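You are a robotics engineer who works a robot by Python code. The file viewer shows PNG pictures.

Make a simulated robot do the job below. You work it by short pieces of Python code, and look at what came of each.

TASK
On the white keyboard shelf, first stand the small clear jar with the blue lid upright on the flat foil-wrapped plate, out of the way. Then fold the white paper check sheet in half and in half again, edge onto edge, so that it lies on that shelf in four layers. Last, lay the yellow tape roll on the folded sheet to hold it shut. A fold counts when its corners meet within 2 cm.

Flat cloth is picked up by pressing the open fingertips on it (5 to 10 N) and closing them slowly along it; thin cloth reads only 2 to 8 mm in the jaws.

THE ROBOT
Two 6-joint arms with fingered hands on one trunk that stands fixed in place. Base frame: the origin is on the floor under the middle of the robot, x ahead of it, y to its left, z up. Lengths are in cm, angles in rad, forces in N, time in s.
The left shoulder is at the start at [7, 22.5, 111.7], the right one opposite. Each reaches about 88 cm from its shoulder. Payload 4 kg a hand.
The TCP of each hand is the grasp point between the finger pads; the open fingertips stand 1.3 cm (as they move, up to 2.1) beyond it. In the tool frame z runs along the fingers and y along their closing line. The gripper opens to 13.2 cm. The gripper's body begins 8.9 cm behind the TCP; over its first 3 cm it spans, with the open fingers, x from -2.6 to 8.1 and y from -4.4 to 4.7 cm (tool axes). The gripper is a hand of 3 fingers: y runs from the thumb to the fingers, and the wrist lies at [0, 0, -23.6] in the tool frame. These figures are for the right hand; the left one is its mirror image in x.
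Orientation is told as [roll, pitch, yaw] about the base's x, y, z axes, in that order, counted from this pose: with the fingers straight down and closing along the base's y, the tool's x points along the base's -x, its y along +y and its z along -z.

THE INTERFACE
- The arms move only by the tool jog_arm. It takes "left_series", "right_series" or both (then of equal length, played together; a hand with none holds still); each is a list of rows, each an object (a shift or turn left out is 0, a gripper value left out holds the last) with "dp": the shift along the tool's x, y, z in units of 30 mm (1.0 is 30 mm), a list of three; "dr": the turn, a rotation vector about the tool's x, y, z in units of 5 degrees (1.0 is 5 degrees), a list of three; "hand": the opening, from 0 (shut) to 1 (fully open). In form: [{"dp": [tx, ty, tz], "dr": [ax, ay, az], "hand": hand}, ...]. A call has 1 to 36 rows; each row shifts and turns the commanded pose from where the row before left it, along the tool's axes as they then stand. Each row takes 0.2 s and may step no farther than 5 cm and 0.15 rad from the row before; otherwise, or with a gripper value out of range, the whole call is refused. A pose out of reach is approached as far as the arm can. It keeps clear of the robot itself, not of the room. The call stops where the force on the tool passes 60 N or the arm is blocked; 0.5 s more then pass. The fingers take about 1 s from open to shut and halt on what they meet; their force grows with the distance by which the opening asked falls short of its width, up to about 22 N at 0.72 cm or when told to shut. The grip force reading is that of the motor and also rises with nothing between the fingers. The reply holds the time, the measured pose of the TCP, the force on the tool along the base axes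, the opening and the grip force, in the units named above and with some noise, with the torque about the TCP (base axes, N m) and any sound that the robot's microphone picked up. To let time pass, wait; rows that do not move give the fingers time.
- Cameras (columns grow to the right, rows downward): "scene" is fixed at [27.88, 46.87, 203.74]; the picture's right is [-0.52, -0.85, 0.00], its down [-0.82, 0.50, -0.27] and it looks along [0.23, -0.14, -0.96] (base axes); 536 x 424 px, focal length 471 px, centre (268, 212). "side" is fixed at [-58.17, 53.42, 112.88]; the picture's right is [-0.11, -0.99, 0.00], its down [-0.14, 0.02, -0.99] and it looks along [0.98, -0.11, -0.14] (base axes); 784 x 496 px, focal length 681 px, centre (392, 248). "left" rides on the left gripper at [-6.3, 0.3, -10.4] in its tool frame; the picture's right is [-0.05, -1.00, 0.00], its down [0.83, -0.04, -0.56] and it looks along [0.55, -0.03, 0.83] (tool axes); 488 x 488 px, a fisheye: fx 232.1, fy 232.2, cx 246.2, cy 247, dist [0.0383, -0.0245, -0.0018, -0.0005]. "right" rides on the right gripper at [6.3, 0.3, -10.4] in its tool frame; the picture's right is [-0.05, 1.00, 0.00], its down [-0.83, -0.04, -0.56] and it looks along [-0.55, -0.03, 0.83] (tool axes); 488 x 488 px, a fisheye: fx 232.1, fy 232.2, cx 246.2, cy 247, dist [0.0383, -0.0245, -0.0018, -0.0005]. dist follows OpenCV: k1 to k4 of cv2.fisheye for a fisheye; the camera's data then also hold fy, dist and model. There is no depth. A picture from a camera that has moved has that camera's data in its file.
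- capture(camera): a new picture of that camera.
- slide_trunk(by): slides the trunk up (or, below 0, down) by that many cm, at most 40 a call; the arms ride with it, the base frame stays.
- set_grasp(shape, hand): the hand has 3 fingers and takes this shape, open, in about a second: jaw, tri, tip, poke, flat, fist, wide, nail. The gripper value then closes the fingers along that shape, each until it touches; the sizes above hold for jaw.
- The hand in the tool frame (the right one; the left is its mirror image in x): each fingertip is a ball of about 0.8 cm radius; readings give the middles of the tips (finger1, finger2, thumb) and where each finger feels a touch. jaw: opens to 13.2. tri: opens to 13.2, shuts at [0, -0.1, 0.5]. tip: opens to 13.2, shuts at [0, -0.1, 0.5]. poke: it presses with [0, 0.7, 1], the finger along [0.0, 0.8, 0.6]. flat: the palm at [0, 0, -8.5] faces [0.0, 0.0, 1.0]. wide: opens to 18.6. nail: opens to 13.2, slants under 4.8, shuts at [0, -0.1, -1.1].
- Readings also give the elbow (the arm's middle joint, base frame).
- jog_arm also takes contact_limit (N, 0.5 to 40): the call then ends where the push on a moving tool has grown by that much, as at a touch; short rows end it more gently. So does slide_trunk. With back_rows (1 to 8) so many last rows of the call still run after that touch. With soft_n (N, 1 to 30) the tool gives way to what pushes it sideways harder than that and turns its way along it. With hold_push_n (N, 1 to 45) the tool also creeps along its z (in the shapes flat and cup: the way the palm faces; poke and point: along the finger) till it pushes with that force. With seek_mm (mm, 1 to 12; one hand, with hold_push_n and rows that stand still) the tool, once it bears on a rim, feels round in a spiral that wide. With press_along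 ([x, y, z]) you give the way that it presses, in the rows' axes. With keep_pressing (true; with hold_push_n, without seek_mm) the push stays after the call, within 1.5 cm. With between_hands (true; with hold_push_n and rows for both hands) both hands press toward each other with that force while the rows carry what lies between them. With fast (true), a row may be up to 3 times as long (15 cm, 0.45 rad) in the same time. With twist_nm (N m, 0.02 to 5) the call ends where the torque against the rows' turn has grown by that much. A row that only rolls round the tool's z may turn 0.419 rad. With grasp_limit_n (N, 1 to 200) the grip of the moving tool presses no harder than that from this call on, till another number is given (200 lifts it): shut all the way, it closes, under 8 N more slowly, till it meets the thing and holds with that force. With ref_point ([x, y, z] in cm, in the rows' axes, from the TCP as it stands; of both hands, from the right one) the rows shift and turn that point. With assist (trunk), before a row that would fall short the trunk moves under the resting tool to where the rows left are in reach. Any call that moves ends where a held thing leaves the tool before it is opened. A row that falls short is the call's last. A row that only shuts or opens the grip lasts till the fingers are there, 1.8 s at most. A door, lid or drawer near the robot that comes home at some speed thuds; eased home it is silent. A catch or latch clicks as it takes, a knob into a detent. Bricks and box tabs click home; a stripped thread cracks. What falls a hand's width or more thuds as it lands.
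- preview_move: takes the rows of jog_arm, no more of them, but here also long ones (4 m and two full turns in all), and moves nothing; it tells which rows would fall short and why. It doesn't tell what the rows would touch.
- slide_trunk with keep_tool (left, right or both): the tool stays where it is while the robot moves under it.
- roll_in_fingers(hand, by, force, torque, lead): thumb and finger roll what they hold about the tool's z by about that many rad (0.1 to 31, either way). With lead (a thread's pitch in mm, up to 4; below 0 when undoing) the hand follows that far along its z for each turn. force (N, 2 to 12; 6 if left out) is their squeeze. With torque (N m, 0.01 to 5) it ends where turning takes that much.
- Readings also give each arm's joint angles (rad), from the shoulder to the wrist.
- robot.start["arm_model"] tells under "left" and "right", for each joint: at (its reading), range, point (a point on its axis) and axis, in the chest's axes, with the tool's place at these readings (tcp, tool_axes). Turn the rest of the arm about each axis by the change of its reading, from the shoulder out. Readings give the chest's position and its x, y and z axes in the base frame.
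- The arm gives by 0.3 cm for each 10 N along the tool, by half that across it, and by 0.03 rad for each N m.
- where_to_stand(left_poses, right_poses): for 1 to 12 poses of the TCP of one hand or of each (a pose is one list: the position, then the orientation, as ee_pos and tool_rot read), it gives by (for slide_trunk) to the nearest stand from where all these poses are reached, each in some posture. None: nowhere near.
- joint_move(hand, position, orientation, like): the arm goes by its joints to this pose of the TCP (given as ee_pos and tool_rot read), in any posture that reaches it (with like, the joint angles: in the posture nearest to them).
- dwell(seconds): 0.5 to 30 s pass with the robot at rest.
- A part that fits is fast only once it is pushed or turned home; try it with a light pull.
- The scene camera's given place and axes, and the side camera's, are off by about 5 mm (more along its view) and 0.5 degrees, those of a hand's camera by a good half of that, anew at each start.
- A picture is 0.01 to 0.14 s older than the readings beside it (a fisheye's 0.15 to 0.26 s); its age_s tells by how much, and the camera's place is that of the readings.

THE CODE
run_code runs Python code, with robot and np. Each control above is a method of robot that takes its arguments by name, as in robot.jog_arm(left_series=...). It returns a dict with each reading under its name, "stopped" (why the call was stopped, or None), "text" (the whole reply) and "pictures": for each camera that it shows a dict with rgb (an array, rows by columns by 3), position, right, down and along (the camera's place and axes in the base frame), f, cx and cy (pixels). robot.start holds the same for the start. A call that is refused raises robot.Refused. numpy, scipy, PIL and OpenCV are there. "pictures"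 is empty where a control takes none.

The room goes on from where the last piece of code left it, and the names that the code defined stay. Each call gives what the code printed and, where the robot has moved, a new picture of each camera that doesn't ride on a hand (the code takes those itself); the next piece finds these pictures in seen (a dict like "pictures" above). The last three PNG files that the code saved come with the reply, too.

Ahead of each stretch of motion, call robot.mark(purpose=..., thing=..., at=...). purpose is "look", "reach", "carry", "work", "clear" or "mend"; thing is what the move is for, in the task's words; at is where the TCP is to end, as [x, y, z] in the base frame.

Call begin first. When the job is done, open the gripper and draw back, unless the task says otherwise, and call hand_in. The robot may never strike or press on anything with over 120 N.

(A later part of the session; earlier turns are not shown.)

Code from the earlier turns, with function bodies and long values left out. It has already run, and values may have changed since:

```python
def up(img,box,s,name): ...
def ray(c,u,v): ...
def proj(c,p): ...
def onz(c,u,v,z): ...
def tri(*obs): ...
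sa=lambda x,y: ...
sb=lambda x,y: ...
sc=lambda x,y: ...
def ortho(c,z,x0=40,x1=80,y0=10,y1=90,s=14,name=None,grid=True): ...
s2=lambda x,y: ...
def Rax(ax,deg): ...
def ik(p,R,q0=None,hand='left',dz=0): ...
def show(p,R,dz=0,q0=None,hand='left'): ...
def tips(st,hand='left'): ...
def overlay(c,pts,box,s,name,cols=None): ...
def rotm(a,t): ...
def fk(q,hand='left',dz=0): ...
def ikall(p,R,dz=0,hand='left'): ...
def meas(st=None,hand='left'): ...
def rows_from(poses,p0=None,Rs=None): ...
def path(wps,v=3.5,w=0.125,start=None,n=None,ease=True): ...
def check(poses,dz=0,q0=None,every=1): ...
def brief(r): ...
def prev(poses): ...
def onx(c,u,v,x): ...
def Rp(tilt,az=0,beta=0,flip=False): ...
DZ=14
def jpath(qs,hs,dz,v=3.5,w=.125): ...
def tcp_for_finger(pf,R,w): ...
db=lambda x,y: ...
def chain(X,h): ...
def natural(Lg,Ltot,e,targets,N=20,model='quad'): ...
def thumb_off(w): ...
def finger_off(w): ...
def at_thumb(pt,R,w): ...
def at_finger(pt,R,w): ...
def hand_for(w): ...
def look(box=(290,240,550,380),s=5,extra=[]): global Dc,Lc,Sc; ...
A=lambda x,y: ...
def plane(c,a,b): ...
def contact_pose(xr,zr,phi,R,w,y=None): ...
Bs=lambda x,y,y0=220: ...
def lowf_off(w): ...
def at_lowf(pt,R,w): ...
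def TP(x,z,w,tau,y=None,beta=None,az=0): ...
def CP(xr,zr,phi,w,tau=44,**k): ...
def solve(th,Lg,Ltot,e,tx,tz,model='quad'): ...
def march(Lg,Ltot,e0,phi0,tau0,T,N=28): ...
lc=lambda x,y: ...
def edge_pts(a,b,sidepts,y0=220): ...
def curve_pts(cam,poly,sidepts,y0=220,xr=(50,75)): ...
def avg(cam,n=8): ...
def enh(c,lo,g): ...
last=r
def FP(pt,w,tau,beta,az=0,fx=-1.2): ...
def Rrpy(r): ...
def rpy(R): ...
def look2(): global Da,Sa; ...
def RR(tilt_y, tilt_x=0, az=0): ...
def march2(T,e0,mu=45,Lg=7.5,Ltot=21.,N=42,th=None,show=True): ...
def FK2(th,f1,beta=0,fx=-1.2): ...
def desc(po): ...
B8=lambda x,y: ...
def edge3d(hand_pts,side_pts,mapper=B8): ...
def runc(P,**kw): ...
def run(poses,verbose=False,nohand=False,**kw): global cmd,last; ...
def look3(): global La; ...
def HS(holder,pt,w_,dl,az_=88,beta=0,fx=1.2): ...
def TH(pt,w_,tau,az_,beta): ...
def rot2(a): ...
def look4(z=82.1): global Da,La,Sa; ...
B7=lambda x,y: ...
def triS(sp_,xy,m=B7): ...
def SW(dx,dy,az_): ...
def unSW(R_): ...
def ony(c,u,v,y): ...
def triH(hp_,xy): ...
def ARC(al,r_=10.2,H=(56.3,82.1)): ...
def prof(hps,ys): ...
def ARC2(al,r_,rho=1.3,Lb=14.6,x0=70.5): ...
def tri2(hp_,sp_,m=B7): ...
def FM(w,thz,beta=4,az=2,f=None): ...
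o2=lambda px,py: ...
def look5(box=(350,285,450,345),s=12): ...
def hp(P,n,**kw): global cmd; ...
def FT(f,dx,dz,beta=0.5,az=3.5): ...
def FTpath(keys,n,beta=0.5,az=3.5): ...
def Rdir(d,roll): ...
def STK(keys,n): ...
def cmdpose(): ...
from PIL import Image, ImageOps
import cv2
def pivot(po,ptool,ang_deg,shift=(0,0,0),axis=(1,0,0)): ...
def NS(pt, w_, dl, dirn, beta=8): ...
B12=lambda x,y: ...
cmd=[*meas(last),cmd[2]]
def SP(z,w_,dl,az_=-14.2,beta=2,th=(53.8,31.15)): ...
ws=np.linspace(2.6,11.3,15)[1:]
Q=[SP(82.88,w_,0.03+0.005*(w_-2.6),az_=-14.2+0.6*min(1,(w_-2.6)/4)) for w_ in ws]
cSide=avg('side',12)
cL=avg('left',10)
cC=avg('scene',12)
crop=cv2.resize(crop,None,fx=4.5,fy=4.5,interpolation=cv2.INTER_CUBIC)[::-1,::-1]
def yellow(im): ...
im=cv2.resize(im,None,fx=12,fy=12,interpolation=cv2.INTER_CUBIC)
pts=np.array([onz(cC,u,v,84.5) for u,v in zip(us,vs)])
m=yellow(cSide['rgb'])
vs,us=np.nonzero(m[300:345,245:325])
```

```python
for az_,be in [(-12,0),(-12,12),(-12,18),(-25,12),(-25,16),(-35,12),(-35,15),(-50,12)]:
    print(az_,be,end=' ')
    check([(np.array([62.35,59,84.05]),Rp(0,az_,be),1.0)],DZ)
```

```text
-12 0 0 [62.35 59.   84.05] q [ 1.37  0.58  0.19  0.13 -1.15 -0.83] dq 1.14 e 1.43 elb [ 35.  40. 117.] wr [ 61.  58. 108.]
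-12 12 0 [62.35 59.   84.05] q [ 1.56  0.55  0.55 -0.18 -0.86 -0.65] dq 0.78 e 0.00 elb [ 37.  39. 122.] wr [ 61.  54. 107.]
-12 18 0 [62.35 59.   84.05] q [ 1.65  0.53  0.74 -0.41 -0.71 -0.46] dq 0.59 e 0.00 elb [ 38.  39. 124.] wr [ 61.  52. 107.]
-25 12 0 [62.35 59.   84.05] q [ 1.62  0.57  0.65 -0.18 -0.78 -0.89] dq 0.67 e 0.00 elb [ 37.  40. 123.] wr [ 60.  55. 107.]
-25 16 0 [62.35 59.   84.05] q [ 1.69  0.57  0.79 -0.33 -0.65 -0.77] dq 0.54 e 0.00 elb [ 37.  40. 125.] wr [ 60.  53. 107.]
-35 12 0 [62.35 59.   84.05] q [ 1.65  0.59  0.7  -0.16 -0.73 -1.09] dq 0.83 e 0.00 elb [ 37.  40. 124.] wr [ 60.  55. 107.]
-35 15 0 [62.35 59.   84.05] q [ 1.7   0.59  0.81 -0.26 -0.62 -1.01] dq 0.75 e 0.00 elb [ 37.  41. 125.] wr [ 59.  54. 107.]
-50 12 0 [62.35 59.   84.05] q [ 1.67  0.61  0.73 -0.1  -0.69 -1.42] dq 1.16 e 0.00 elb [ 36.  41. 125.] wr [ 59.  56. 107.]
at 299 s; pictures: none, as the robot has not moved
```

```python
print(desc(cmd))
p0,R_0,h_0=cmd[0].copy(),cmd[1].copy(),cmd[2]
RG=Rp(0,-15,13)
Wa=(p0+np.array([0,0,0.6]),R_0,h_0)
Wb=(p0+np.array([0.35,-0.08,1.5]),R_0,12.2/13.2)
Wc=(p0+np.array([0.6,-0.1,3.3]),R_0,13.0/13.2)
Wd=(np.array([61.0,32.0,89.6]),Rp(0,-14,3),1.0)
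We=(np.array([62.2,54.5,90.0]),Rp(0,-15,12),1.0)
Wf=(np.array([62.3,58.9,88.0]),RG,1.0)
P=[Wa,Wb,Wc]+path([Wd,We,Wf],start=Wc,n=13)
for po in P: print(desc(po))
check(P,DZ,every=3)
robot.mark(purpose="reach", thing="yellow tape roll", at=[62.3,58.9,84.0])
r=runc(P,grasp_limit_n=8)
print(tips(last)); print(last['left_force'])
look5((370,285,470,350),s=12)
```

```text
w 11.30 th [53.8  31.15 82.74] f1 [66.15 26.93 82.77] f2 [66.72 29.26 82.86] rpy [   0.8    2.  -103.6]
w 11.30 th [53.8  31.15 83.34] f1 [66.15 26.93 83.37] f2 [66.72 29.26 83.46] rpy [   0.8    2.  -103.6]
w 12.20 th [53.71 31.18 84.24] f1 [66.94 26.74 84.28] f2 [67.5  29.08 84.36] rpy [   0.8    2.  -103.6]
w 13.00 th [53.57 31.25 86.03] f1 [67.58 26.63 86.09] f2 [68.14 28.96 86.17] rpy [   0.8    2.  -103.6]
w 13.06 th [53.6  31.84 87.01] f1 [67.66 27.18 87.01] f2 [68.23 29.51 87.11] rpy [   0.6    2.2 -103.7]
w 13.18 th [53.66 33.19 88.91] f1 [67.82 28.45 88.8 ] f2 [68.4  30.78 88.91] rpy [   0.2    2.8 -103.9]
w 13.20 th [53.82 35.33 89.3 ] f1 [67.98 30.55 89.12] f2 [68.56 32.87 89.28] rpy [   0.     3.8 -104.1]
w 13.20 th [53.99 37.83 89.4 ] f1 [68.15 33.02 89.2 ] f2 [68.73 35.34 89.4 ] rpy [   0.     4.9 -104.2]
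w 13.20 th [54.17 40.59 89.47] f1 [68.32 35.75 89.25] f2 [68.91 38.07 89.5 ] rpy [   0.     6.  -104.3]
w 13.20 th [54.35 43.53 89.53] f1 [68.48 38.67 89.29] f2 [69.08 40.98 89.58] rpy [   0.     7.1 -104.5]
w 13.20 th [54.52 46.58 89.57] f1 [68.64 41.7  89.31] f2 [69.24 44.   89.65] rpy [   0.     8.2 -104.6]
w 13.20 th [54.68 49.65 89.6 ] f1 [68.79 44.74 89.31] f2 [69.39 47.03 89.7 ] rpy [   0.     9.3 -104.7]
w 13.20 th [54.81 52.66 89.62] f1 [68.92 47.72 89.3 ] f2 [69.52 50.   89.74] rpy [   0.    10.5 -104.8]
w 13.20 th [54.92 55.51 89.63] f1 [69.02 50.55 89.29] f2 [69.63 52.82 89.77] rpy [   0.    11.6 -105. ]
w 13.20 th [55.   58.15 89.23] f1 [69.1  53.18 88.87] f2 [69.7  55.45 89.39] rpy [   0.    12.4 -105. ]
w 13.20 th [55.04 60.05 88.15] f1 [69.14 55.09 87.78] f2 [69.74 57.35 88.32] rpy [   0.    12.8 -105. ]
w 13.20 th [55.06 60.93 87.63] f1 [69.15 55.96 87.26] f2 [69.76 58.22 87.8 ] rpy [   0.   13. -105.]
0 [60.18 29.59 83.81] q [ 1.92  0.15  1.37 -0.16 -0.52 -0.25] dq 0.04 e 0.00 elb [ 41.  27. 133.] wr [ 60.  29. 107.]
3 [60.83 30.06 87.47] q [ 2.01  0.16  1.39 -0.18 -0.58 -0.24] dq 0.02 e 0.00 elb [ 40.  28. 136.] wr [ 60.  29. 111.]
6 [61.27 35.95 89.78] q [ 2.04  0.28  1.35 -0.33 -0.64 -0.24] dq 0.05 e 0.00 elb [ 39.  31. 136.] wr [ 61.  34. 113.]
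9 [61.78 44.64 89.95] q [ 2.01  0.42  1.22 -0.45 -0.69 -0.31] dq 0.05 e 0.00 elb [ 38.  36. 135.] wr [ 61.  41. 113.]
12 [62.17 53.5  90.  ] q [ 1.92  0.54  1.01 -0.46 -0.75 -0.46] dq 0.08 e 0.00 elb [ 37.  39. 132.] wr [ 61.  49. 113.]
15 [62.3 58.9 88. ] q [ 1.75  0.58  0.76 -0.34 -0.81 -0.62] dq 0.05 e 0.00 elb [ 37.  40. 127.] wr [ 61.  54. 111.]
t 302.4 stopped None pos [62.31, 59.24, 87.59] rot [-0.003, 0.213, -1.83] F [-0.8, -0.3, -0.2] w 13.09 grip 0.1 q [1.686, 0.567, 0.0, 0.649, -0.26, -0.864, -0.672]
[array([69.14, 56.26, 86.81]), array([69.79, 58.57, 87.33]), array([55.09, 61.24, 87.27])]
[-0.8, -0.3, -0.2]
at 302 s; pictures: scene, side, c.png, a.png, b.png
```

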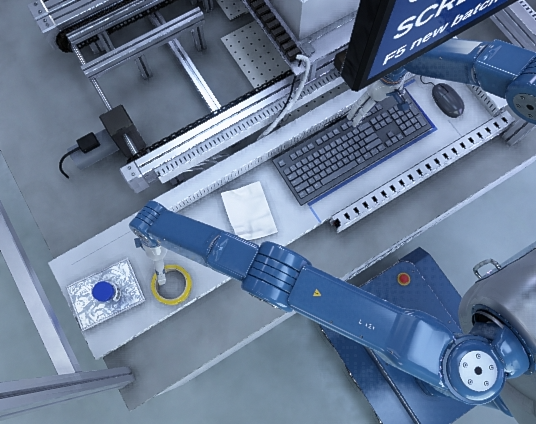

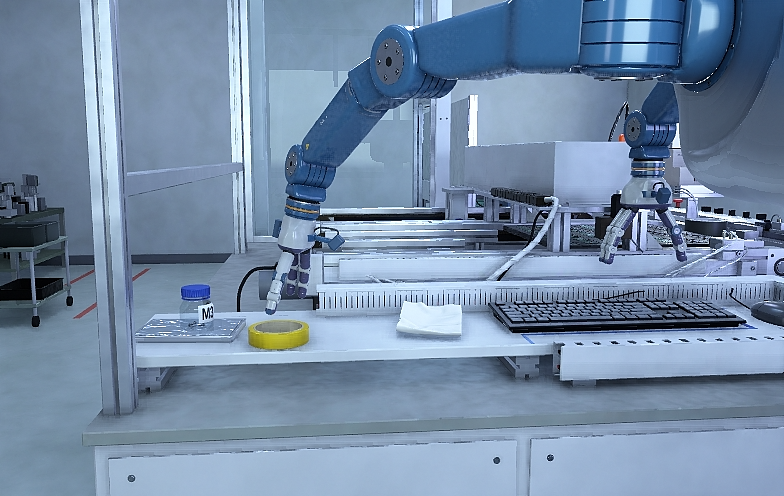

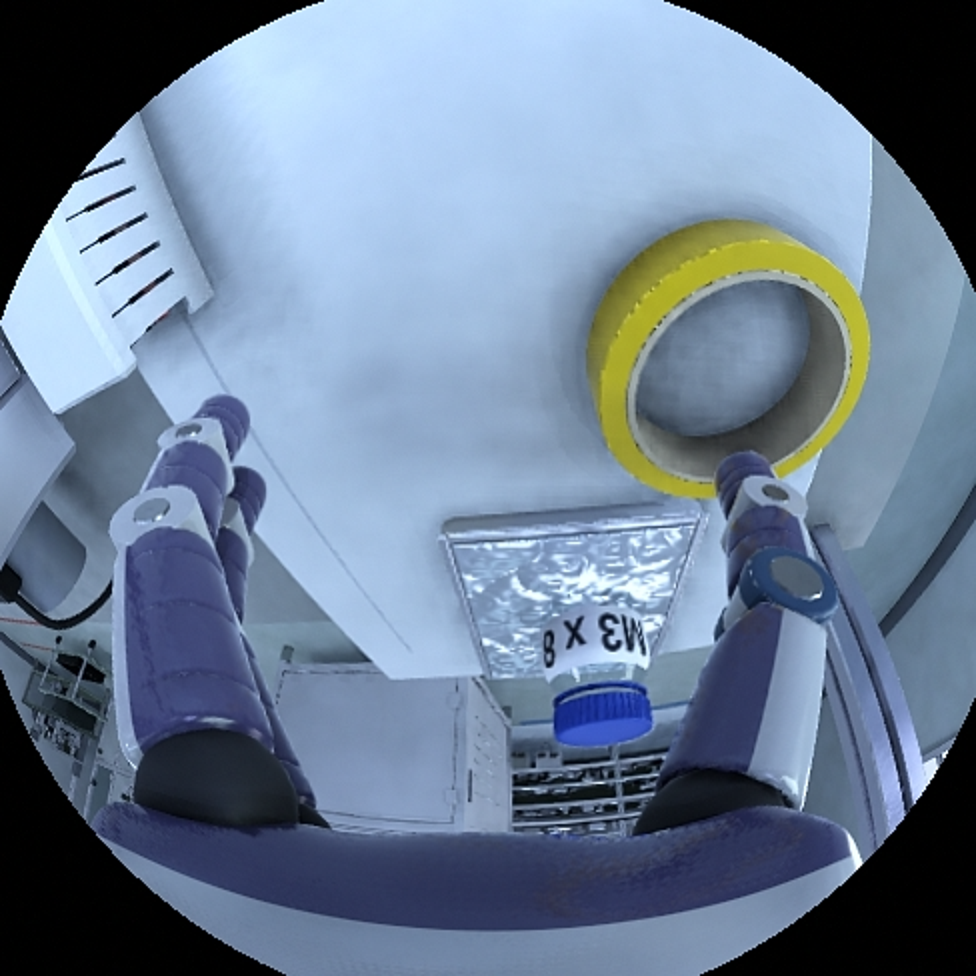

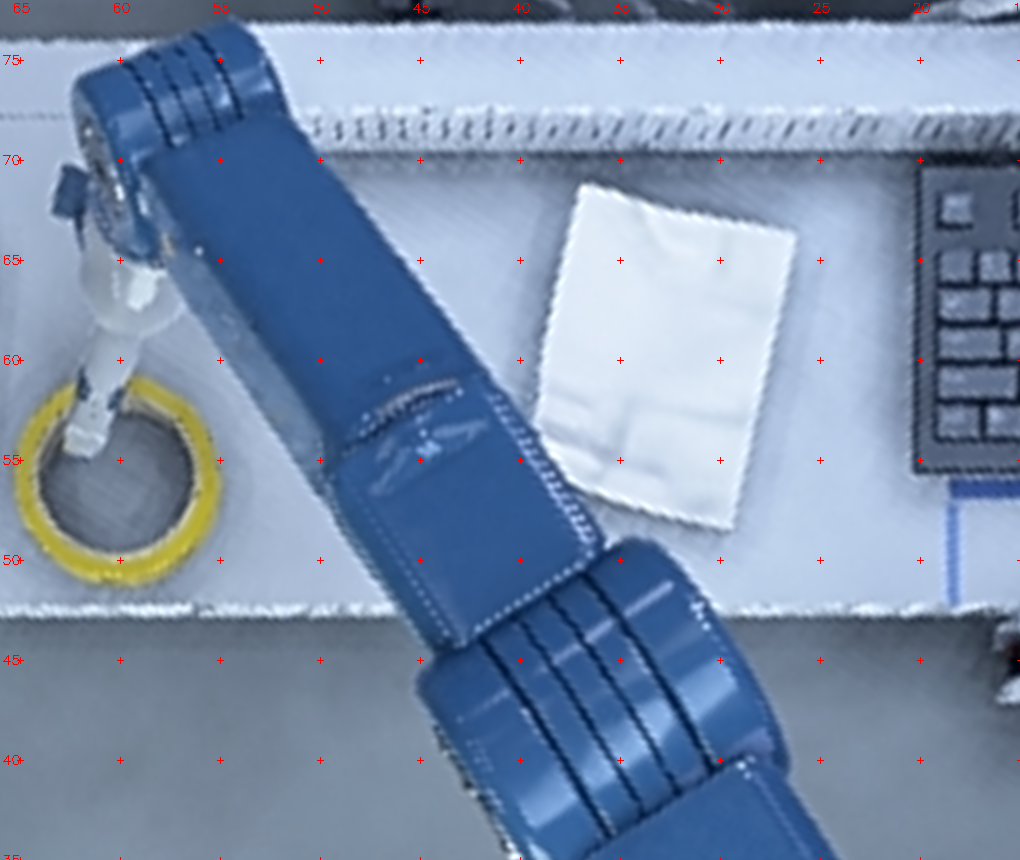

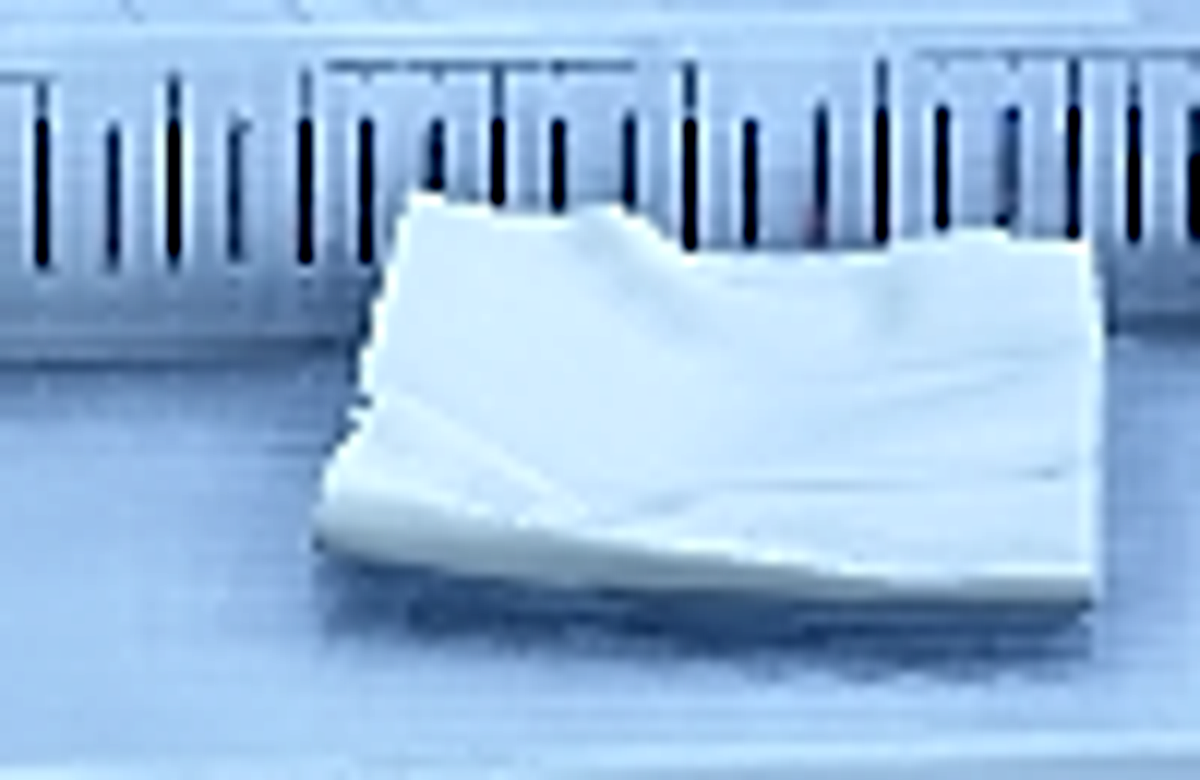

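```python
print(last['text'])
cSide=avg('side',12); cL=avg('left',10); cC=avg('scene',12)
ortho(cC,84.4,x0=45,x1=66,y0=50,y1=70,s=45,name='d.png')
ortho(cL,84.4,x0=45,x1=66,y0=50,y1=70,s=45,name='e.png')
ortho(cC,82.3,x0=49,x1=72,y0=22,y1=44,s=45,name='f.png')
```

```text
time: 302.4
left_ee_pos: [62.31, 59.24, 87.59]
left_tool_rot: [-0.003, 0.213, -1.83]
left_force: [-0.8, -0.3, -0.2]
left_moment: [0.0, 0.03, -0.03]
left_gripper_width: 13.09
left_grasp_force: 0.1
left_shape: jaw
left_fingertips: [[-1.27, 7.37, 0.5], [1.19, 7.4, 0.5], [0.01, -7.49, 0.35]]
left_joint angles: [1.686, 0.567, 0.0, 0.649, -0.26, -0.864, -0.672]
left_elbow: [34.17, 39.84, 125.9]
right_ee_pos: [64.24, -8.37, 93.88]
right_tool_rot: [-0.008, -0.001, -0.013]
right_force: [-0.4, -0.9, 0.2]
right_moment: [0.03, -0.04, -0.03]
right_gripper_width: 13.2
right_grasp_force: 0.1
right_shape: jaw
right_fingertips: [[1.19, 7.37, 0.55], [-1.25, 7.39, 0.52], [-0.05, -7.51, 0.43]]
right_joint angles: [2.025, -0.302, 0.0, 1.131, 0.155, -0.866, -1.384]
right_elbow: [36.02, -12.98, 136.62]
left joints allow a turn about the tool's z of: [2.269, -3.665]
trunk travel left (down, up): [-79.1, 4.9]
chest position: [2.35, 0.08, 125.72]
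chest axes: [[0.9998, 0.0, -0.0191], [0.0, 1.0, 0.0001], [0.0191, -0.0001, 0.9998]]
at 302 s; pictures: d.png, e.png, f.png
```

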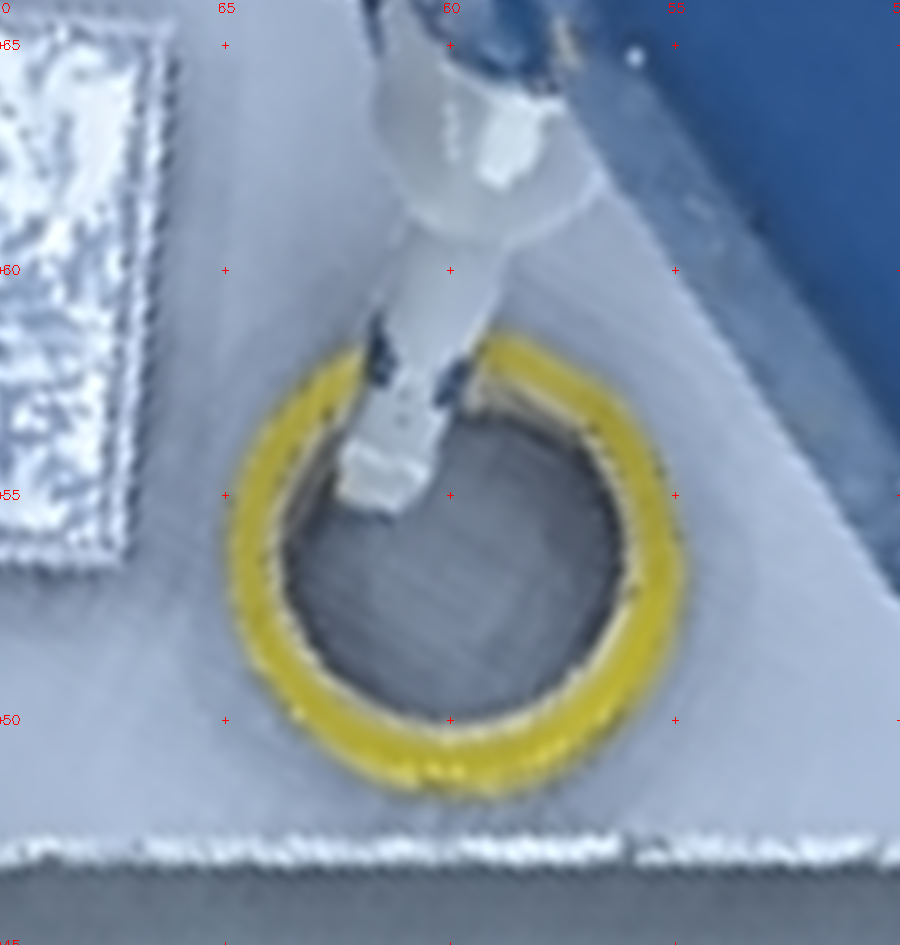

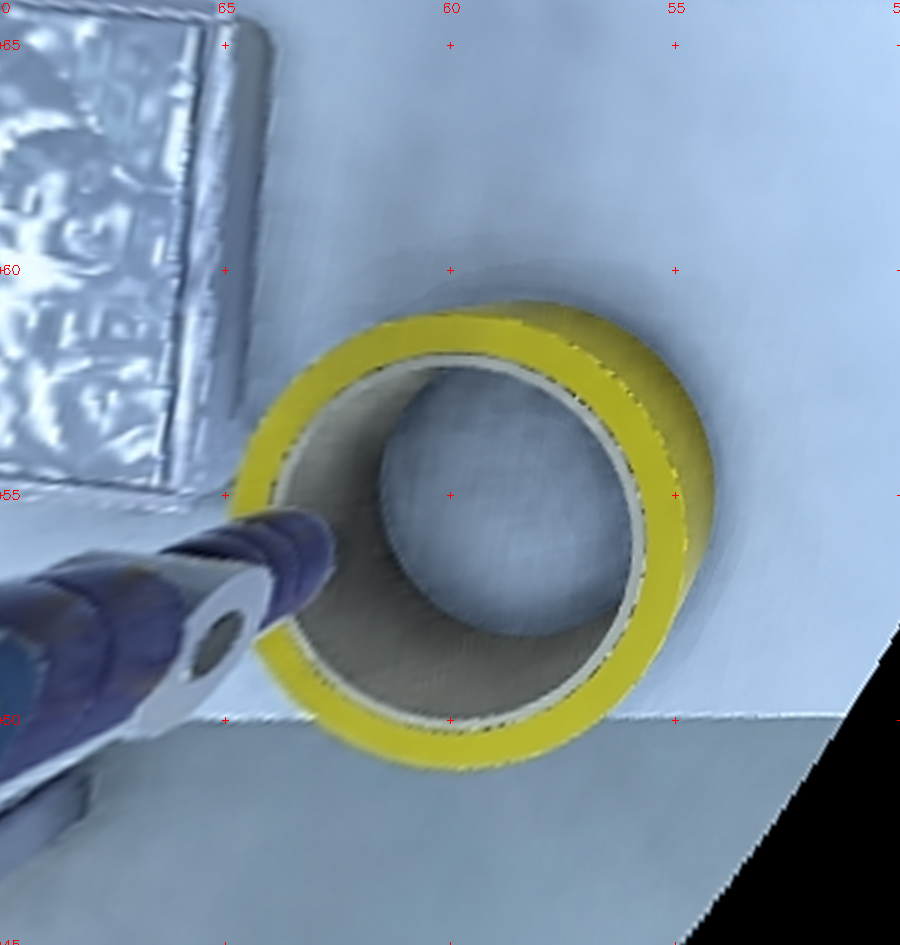

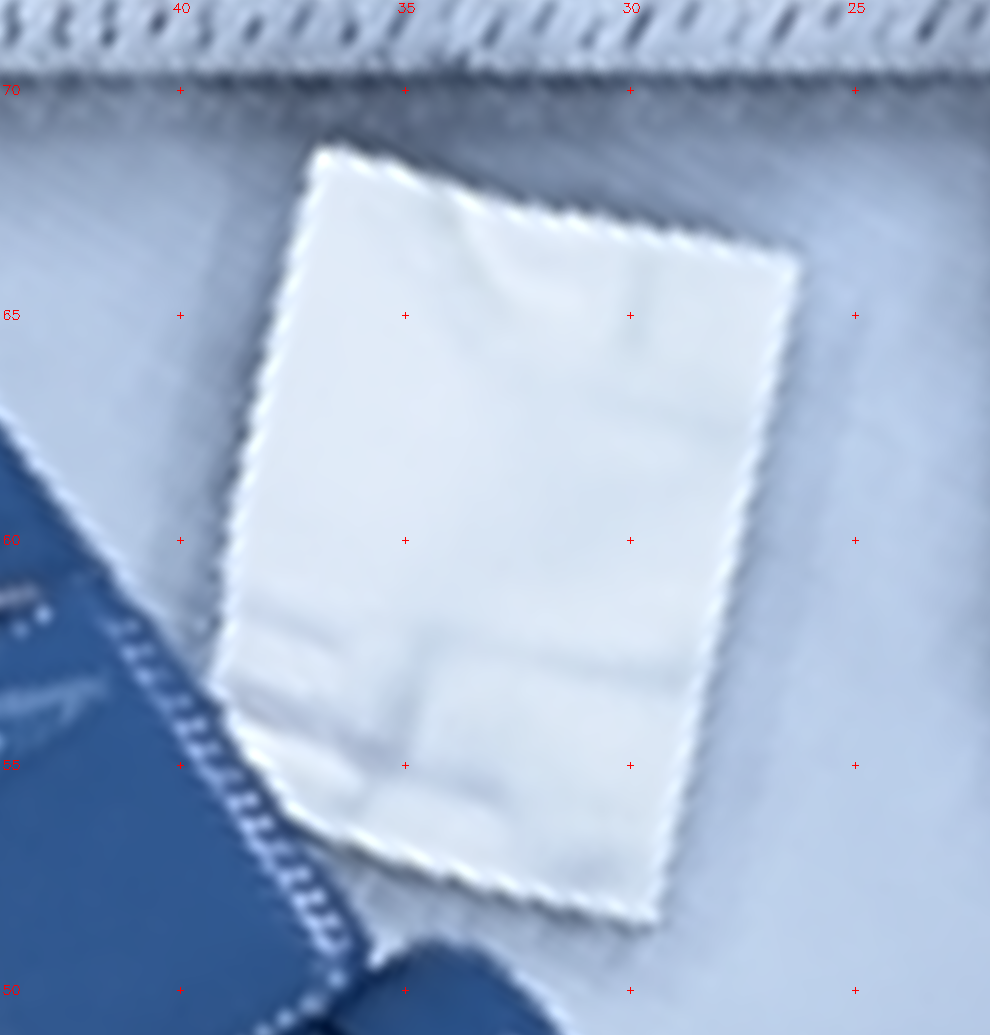

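```python
cmd=[*meas(last),cmd[2]]
RG=Rp(0,-13,5)
W1=(np.array([57.0,59.7,87.7]),Rp(0,-14,8),1.0)
W2=(np.array([53.95,59.85,86.6]),RG,1.0)
W3=(np.array([53.8,59.85,83.98]),RG,1.0)
P=path([W1,W2,W3],n=10)
for po in P: print(desc(po))
check(P,DZ,every=3)
robot.mark(purpose="reach", thing="yellow tape roll", at=[53.8,59.85,83.98])
r=runc(P,nohand=True)
print(tips(last)); print(last['left_force'])
cL=avg('left',8); cC=avg('scene',8)
Image.fromarray(cv2.resize(np.clip(cL['rgb'],0,255).astype(np.uint8),None,fx=2,fy=2,interpolation=cv2.INTER_CUBIC)).save('c.png')
ortho(cL,84.4,x0=45,x1=66,y0=50,y1=70,s=45,name='e.png')
```

```text
w 13.20 th [54.57 61.28 87.26] f1 [68.68 56.37 86.88] f2 [69.28 58.65 87.37] rpy [  -0.2   11.8 -104.8]
w 13.20 th [53.52 61.36 87.3 ] f1 [67.64 56.49 86.94] f2 [68.24 58.77 87.4 ] rpy [  -0.1   11.  -104.6]
w 13.20 th [52.14 61.45 87.32] f1 [66.28 56.63 87.  ] f2 [66.87 58.92 87.41] rpy [  -0.1    9.9 -104.4]
w 13.20 th [50.79 61.53 87.33] f1 [64.95 56.74 87.04] f2 [65.53 59.04 87.41] rpy [  -0.     8.9 -104.2]
w 13.20 th [49.44 61.57 87.31] f1 [63.62 56.85 87.05] f2 [64.19 59.16 87.38] rpy [   0.     7.8 -103.9]
w 13.20 th [47.81 61.6  86.98] f1 [62.02 56.97 86.74] f2 [62.58 59.29 87.01] rpy [   0.     6.5 -103.5]
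w 13.20 th [46.69 61.58 86.35] f1 [60.93 57.06 86.14] f2 [61.47 59.39 86.36] rpy [   0.     5.2 -103.1]
w 13.20 th [46.53 61.57 85.36] f1 [60.78 57.07 85.16] f2 [61.32 59.4  85.37] rpy [   0.    5. -103.]
w 13.20 th [46.49 61.57 84.21] f1 [60.74 57.07 84.  ] f2 [61.27 59.4  84.21] rpy [   0.    5. -103.]
w 13.20 th [46.48 61.57 83.6 ] f1 [60.73 57.07 83.4 ] f2 [61.27 59.4  83.61] rpy [   0.    5. -103.]
0 [61.82 59.29 87.62] q [ 1.73  0.59  0.73 -0.3  -0.83 -0.66] dq 0.08 e 0.00 elb [ 37.  40. 126.] wr [ 61.  55. 111.]
3 [58.06 59.63 87.7 ] q [ 1.86  0.68  0.93 -0.39 -0.77 -0.65] dq 0.06 e 0.00 elb [ 35.  43. 129.] wr [ 57.  56. 111.]
6 [54.   59.85 86.73] q [ 1.94  0.78  1.06 -0.45 -0.73 -0.65] dq 0.02 e 0.00 elb [ 32.  45. 131.] wr [ 54.  58. 110.]
9 [53.8  59.85 83.98] q [ 1.84  0.75  1.01 -0.35 -0.7  -0.71] dq 0.02 e 0.00 elb [ 33.  45. 128.] wr [ 53.  58. 108.]
t 304.9 stopped None pos [53.74, 59.73, 83.99] rot [0.005, 0.095, -1.8] F [-0.1, 0.4, -0.1] w 13.09 grip 0.0 q [1.841, 0.747, 0.0, 1.009, -0.344, -0.695, -0.709]
[array([60.64, 56.87, 83.41]), array([61.23, 59.24, 83.64]), array([46.46, 61.48, 83.61])]
[-0.1, 0.4, -0.1]
at 305 s; pictures: scene, side, c.png, e.png
```

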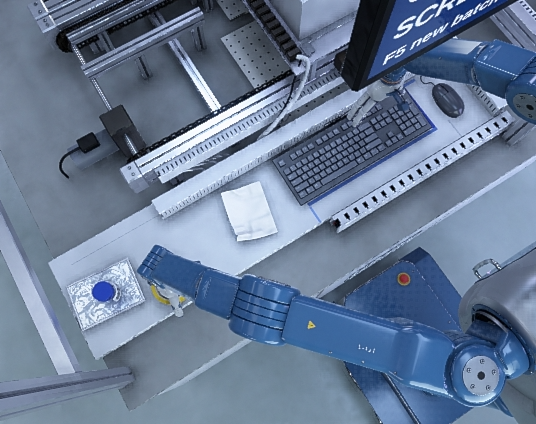

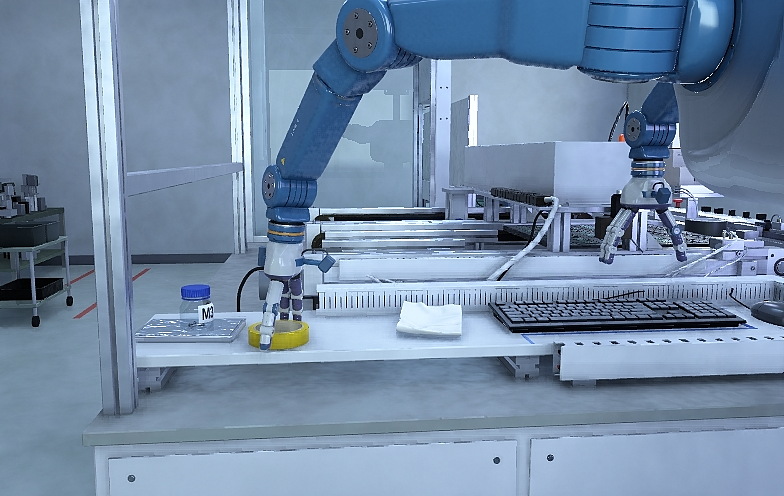

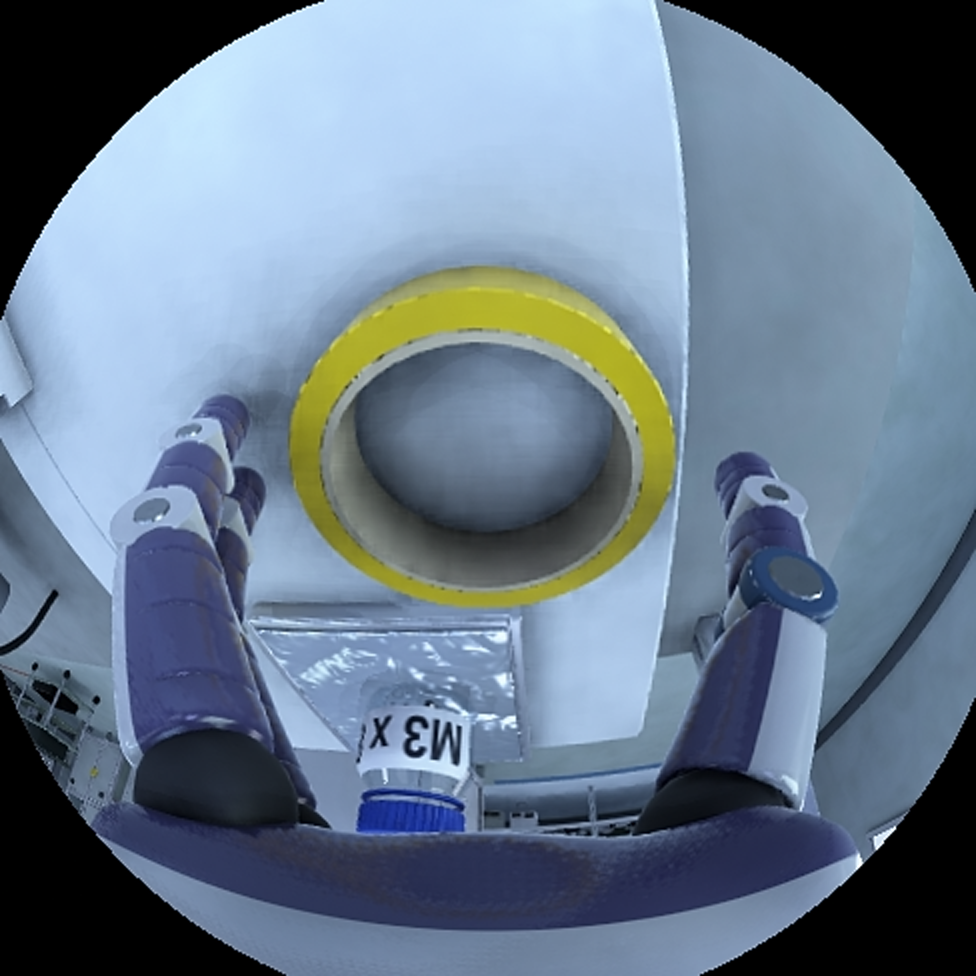

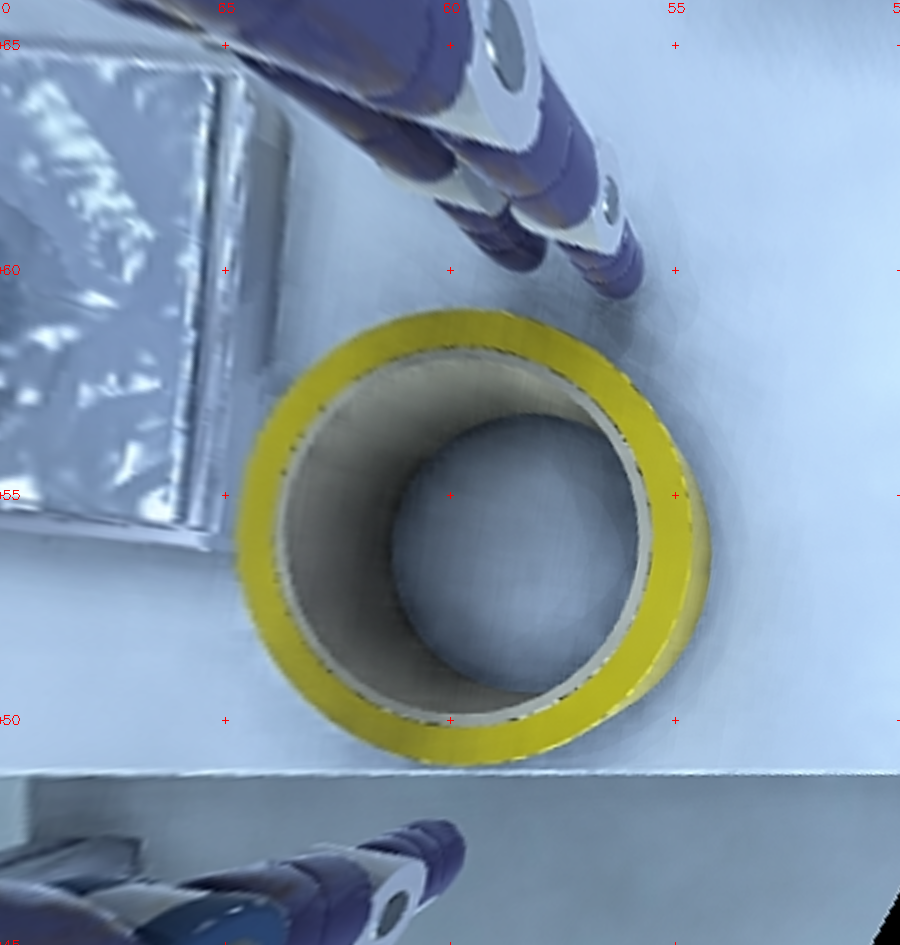

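```python
r=robot.jog_arm(left_series=[{"hand":0.0}],grasp_limit_n=10)
last=r; cmd[2]=0.0
print(r['text'][:520]); print(r['stopped']); print(tips(last))
cL=avg('left',4)
Image.fromarray(cv2.resize(np.clip(cL['rgb'],0,255).astype(np.uint8),None,fx=2,fy=2,interpolation=cv2.INTER_CUBIC)).save('c.png')
```

```text
time: 306.8
left_ee_pos: [53.75, 59.74, 84.0]
left_tool_rot: [0.005, 0.095, -1.8]
left_force: [-0.2, 0.5, -0.1]
left_mean force: [0.24, -0.05, -0.22]
left_moment: [0.03, -0.01, 0.0]
left_gripper_width: 9.44
left_grasp_force: 5.4
left_shape: jaw
left_fingertips: [[-1.2, 5.29, 0.45], [1.14, 5.43, 0.5], [-0.11, -6.12, 0.44]]
left_touch: [[-0.97, 4.59, 0.65], -, [0.04, -5.16, 0.29]]
left_joint angles: [1.841, 0.749, 0.0, 1.011, -0.346, -0.693, -0.707]
left_elbow: [30.75, 44.33, 129.03]
right_ee_pos: [64.26, -8.36, 93.8
None
[array([58.64, 57.41, 83.46]), array([59.31, 59.65, 83.64]), array([47.78, 61.07, 83.52])]
at 307 s; pictures: scene, side, c.png
```

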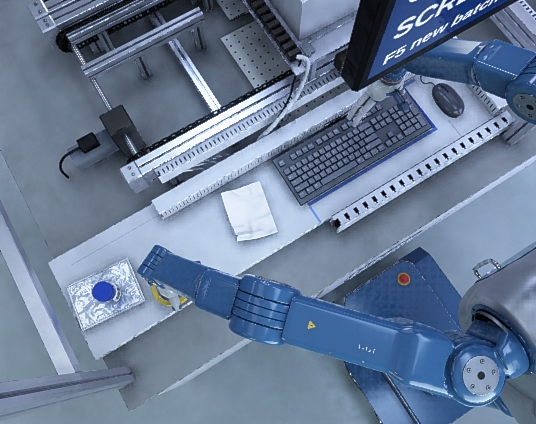

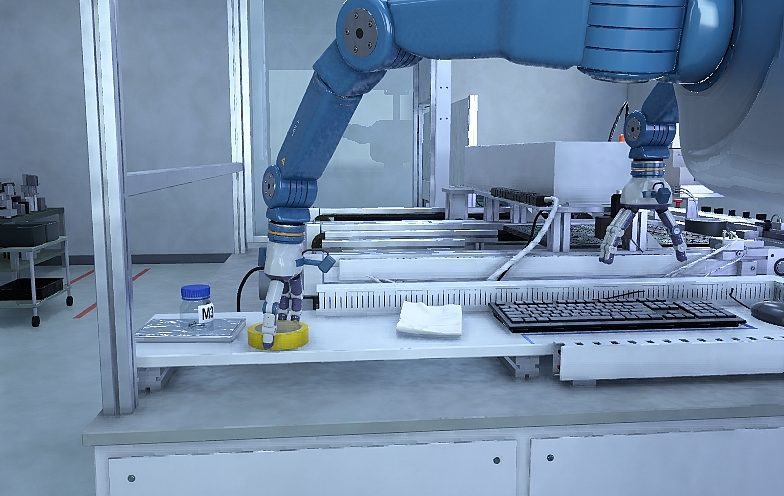

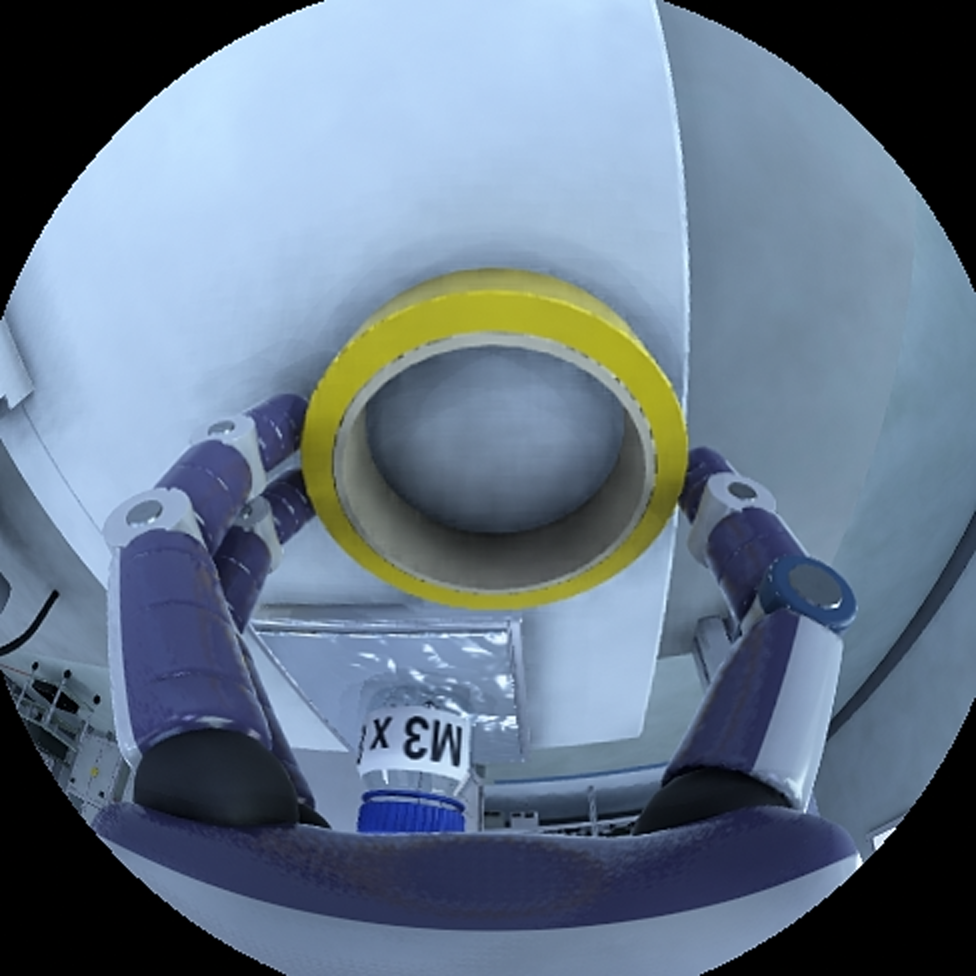

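```python
cmd=[*meas(last),0.0]
Rg=cmd[1].copy(); pg=cmd[0].copy()
ortho(cL,84.4,x0=45,x1=66,y0=50,y1=70,s=45,name='e.png')
L1=(pg+np.array([0,0,0.3]),Rg,0.0); L2=(pg+np.array([0,0,1.0]),Rg,0.0)
W1=(pg+np.array([0.6,-1.8,4.0]),Rg,0.0)
W2=(np.array([60.5,40.0,89.6]),Rg,0.0)
W3=(np.array([62.5,33.15,88.5]),Rg,0.0)
P=[L1,L2]+path([W1,W2,W3],start=L2,n=15)
for po in P: print(po[0].round(2))
check(P,DZ,every=4)
robot.mark(purpose="carry", thing="yellow tape roll", at=[62.8,33.1,84.3])
r=run(P,nohand=True,grasp_limit_n=16)
print(last['text'][:520]); print(tips(last))
look5((370,285,470,350),s=12)
```

```text
[53.75 59.74 84.3 ]
[53.75 59.74 85.  ]
[53.87 59.39 85.81]
[54.14 58.55 87.47]
[54.62 57.16 88.22]
[55.21 55.44 88.57]
[55.9  53.48 88.87]
[56.67 51.32 89.11]
[57.47 49.03 89.3 ]
[58.29 46.67 89.44]
[59.1  44.3  89.53]
[59.87 41.99 89.59]
[60.57 39.79 89.6 ]
[61.21 37.65 89.42]
[61.84 35.51 89.03]
[62.29 33.9  88.67]
[62.5  33.15 88.5 ]
0 [53.75 59.74 84.3 ] q [ 1.87  0.76  1.04 -0.38 -0.69 -0.69] dq 0.04 e 0.00 elb [ 33.  45. 129.] wr [ 53.  58. 108.]
4 [54.62 57.16 88.22] q [ 2.03  0.76  1.18 -0.55 -0.71 -0.54] dq 0.05 e 0.00 elb [ 32.  45. 133.] wr [ 54.  55. 112.]
8 [57.47 49.03 89.3 ] q [ 2.07  0.6   1.31 -0.54 -0.67 -0.35] dq 0.05 e 0.00 elb [ 35.  41. 135.] wr [ 57.  47. 113.]
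12 [60.57 39.79 89.6 ] q [ 2.05  0.37  1.34 -0.4  -0.64 -0.24] dq 0.06 e 0.00 elb [ 38.  34. 136.] wr [ 60.  38. 113.]
16 [62.5  33.15 88.5 ] q [ 1.99  0.2   1.31 -0.27 -0.64 -0.19] dq 0.02 e 0.00 elb [ 40.  29. 135.] wr [ 62.  31. 112.]
t 310.7 stopped None pos [62.42, 33.01, 88.36] rot [0.0, 0.095, -1.797] F [0.3, 0.0, -0.4] w 9.07 grip 16.2 q [1.981, 0.192, 0.0, 1.283, -0.267, -0.649, -0.194]
time: 310.7
left_ee_pos: [62.42, 33.01, 88.36]
left_tool_rot: [0.0, 0.095, -1.797]
left_force: [0.3, 0.0, -0.4]
left_moment: [0.0, -0.02, 0.01]
left_gripper_width: 9.07
left_grasp_force: 16.2
left_shape: jaw
left_fingertips: [[-1.16, 5.22, 0.51], [1.2, 5.33, 0.48], [-0.01, -5.7, 0.45]]
left_touch: [[-1.14, 4.74, 0.6], [1.09, 4.7, 0.48], [0.12, -5.11, 0.31]]
left_joint angles: [1.981, 0.192, 0.0, 1.283, -0.267, -0.649, -0.194]
left_elbow: [37.03, 28.7, 135.61]
right_ee_pos: [64.27, -8.36, 93.86]
right_tool_rot: [-0.
[array([67.26, 30.76, 87.74]), array([67.89, 33.02, 88.  ]), array([56.87, 34.32, 87.91])]
at 311 s; pictures: scene, side, c.png, a.png, b.png
```

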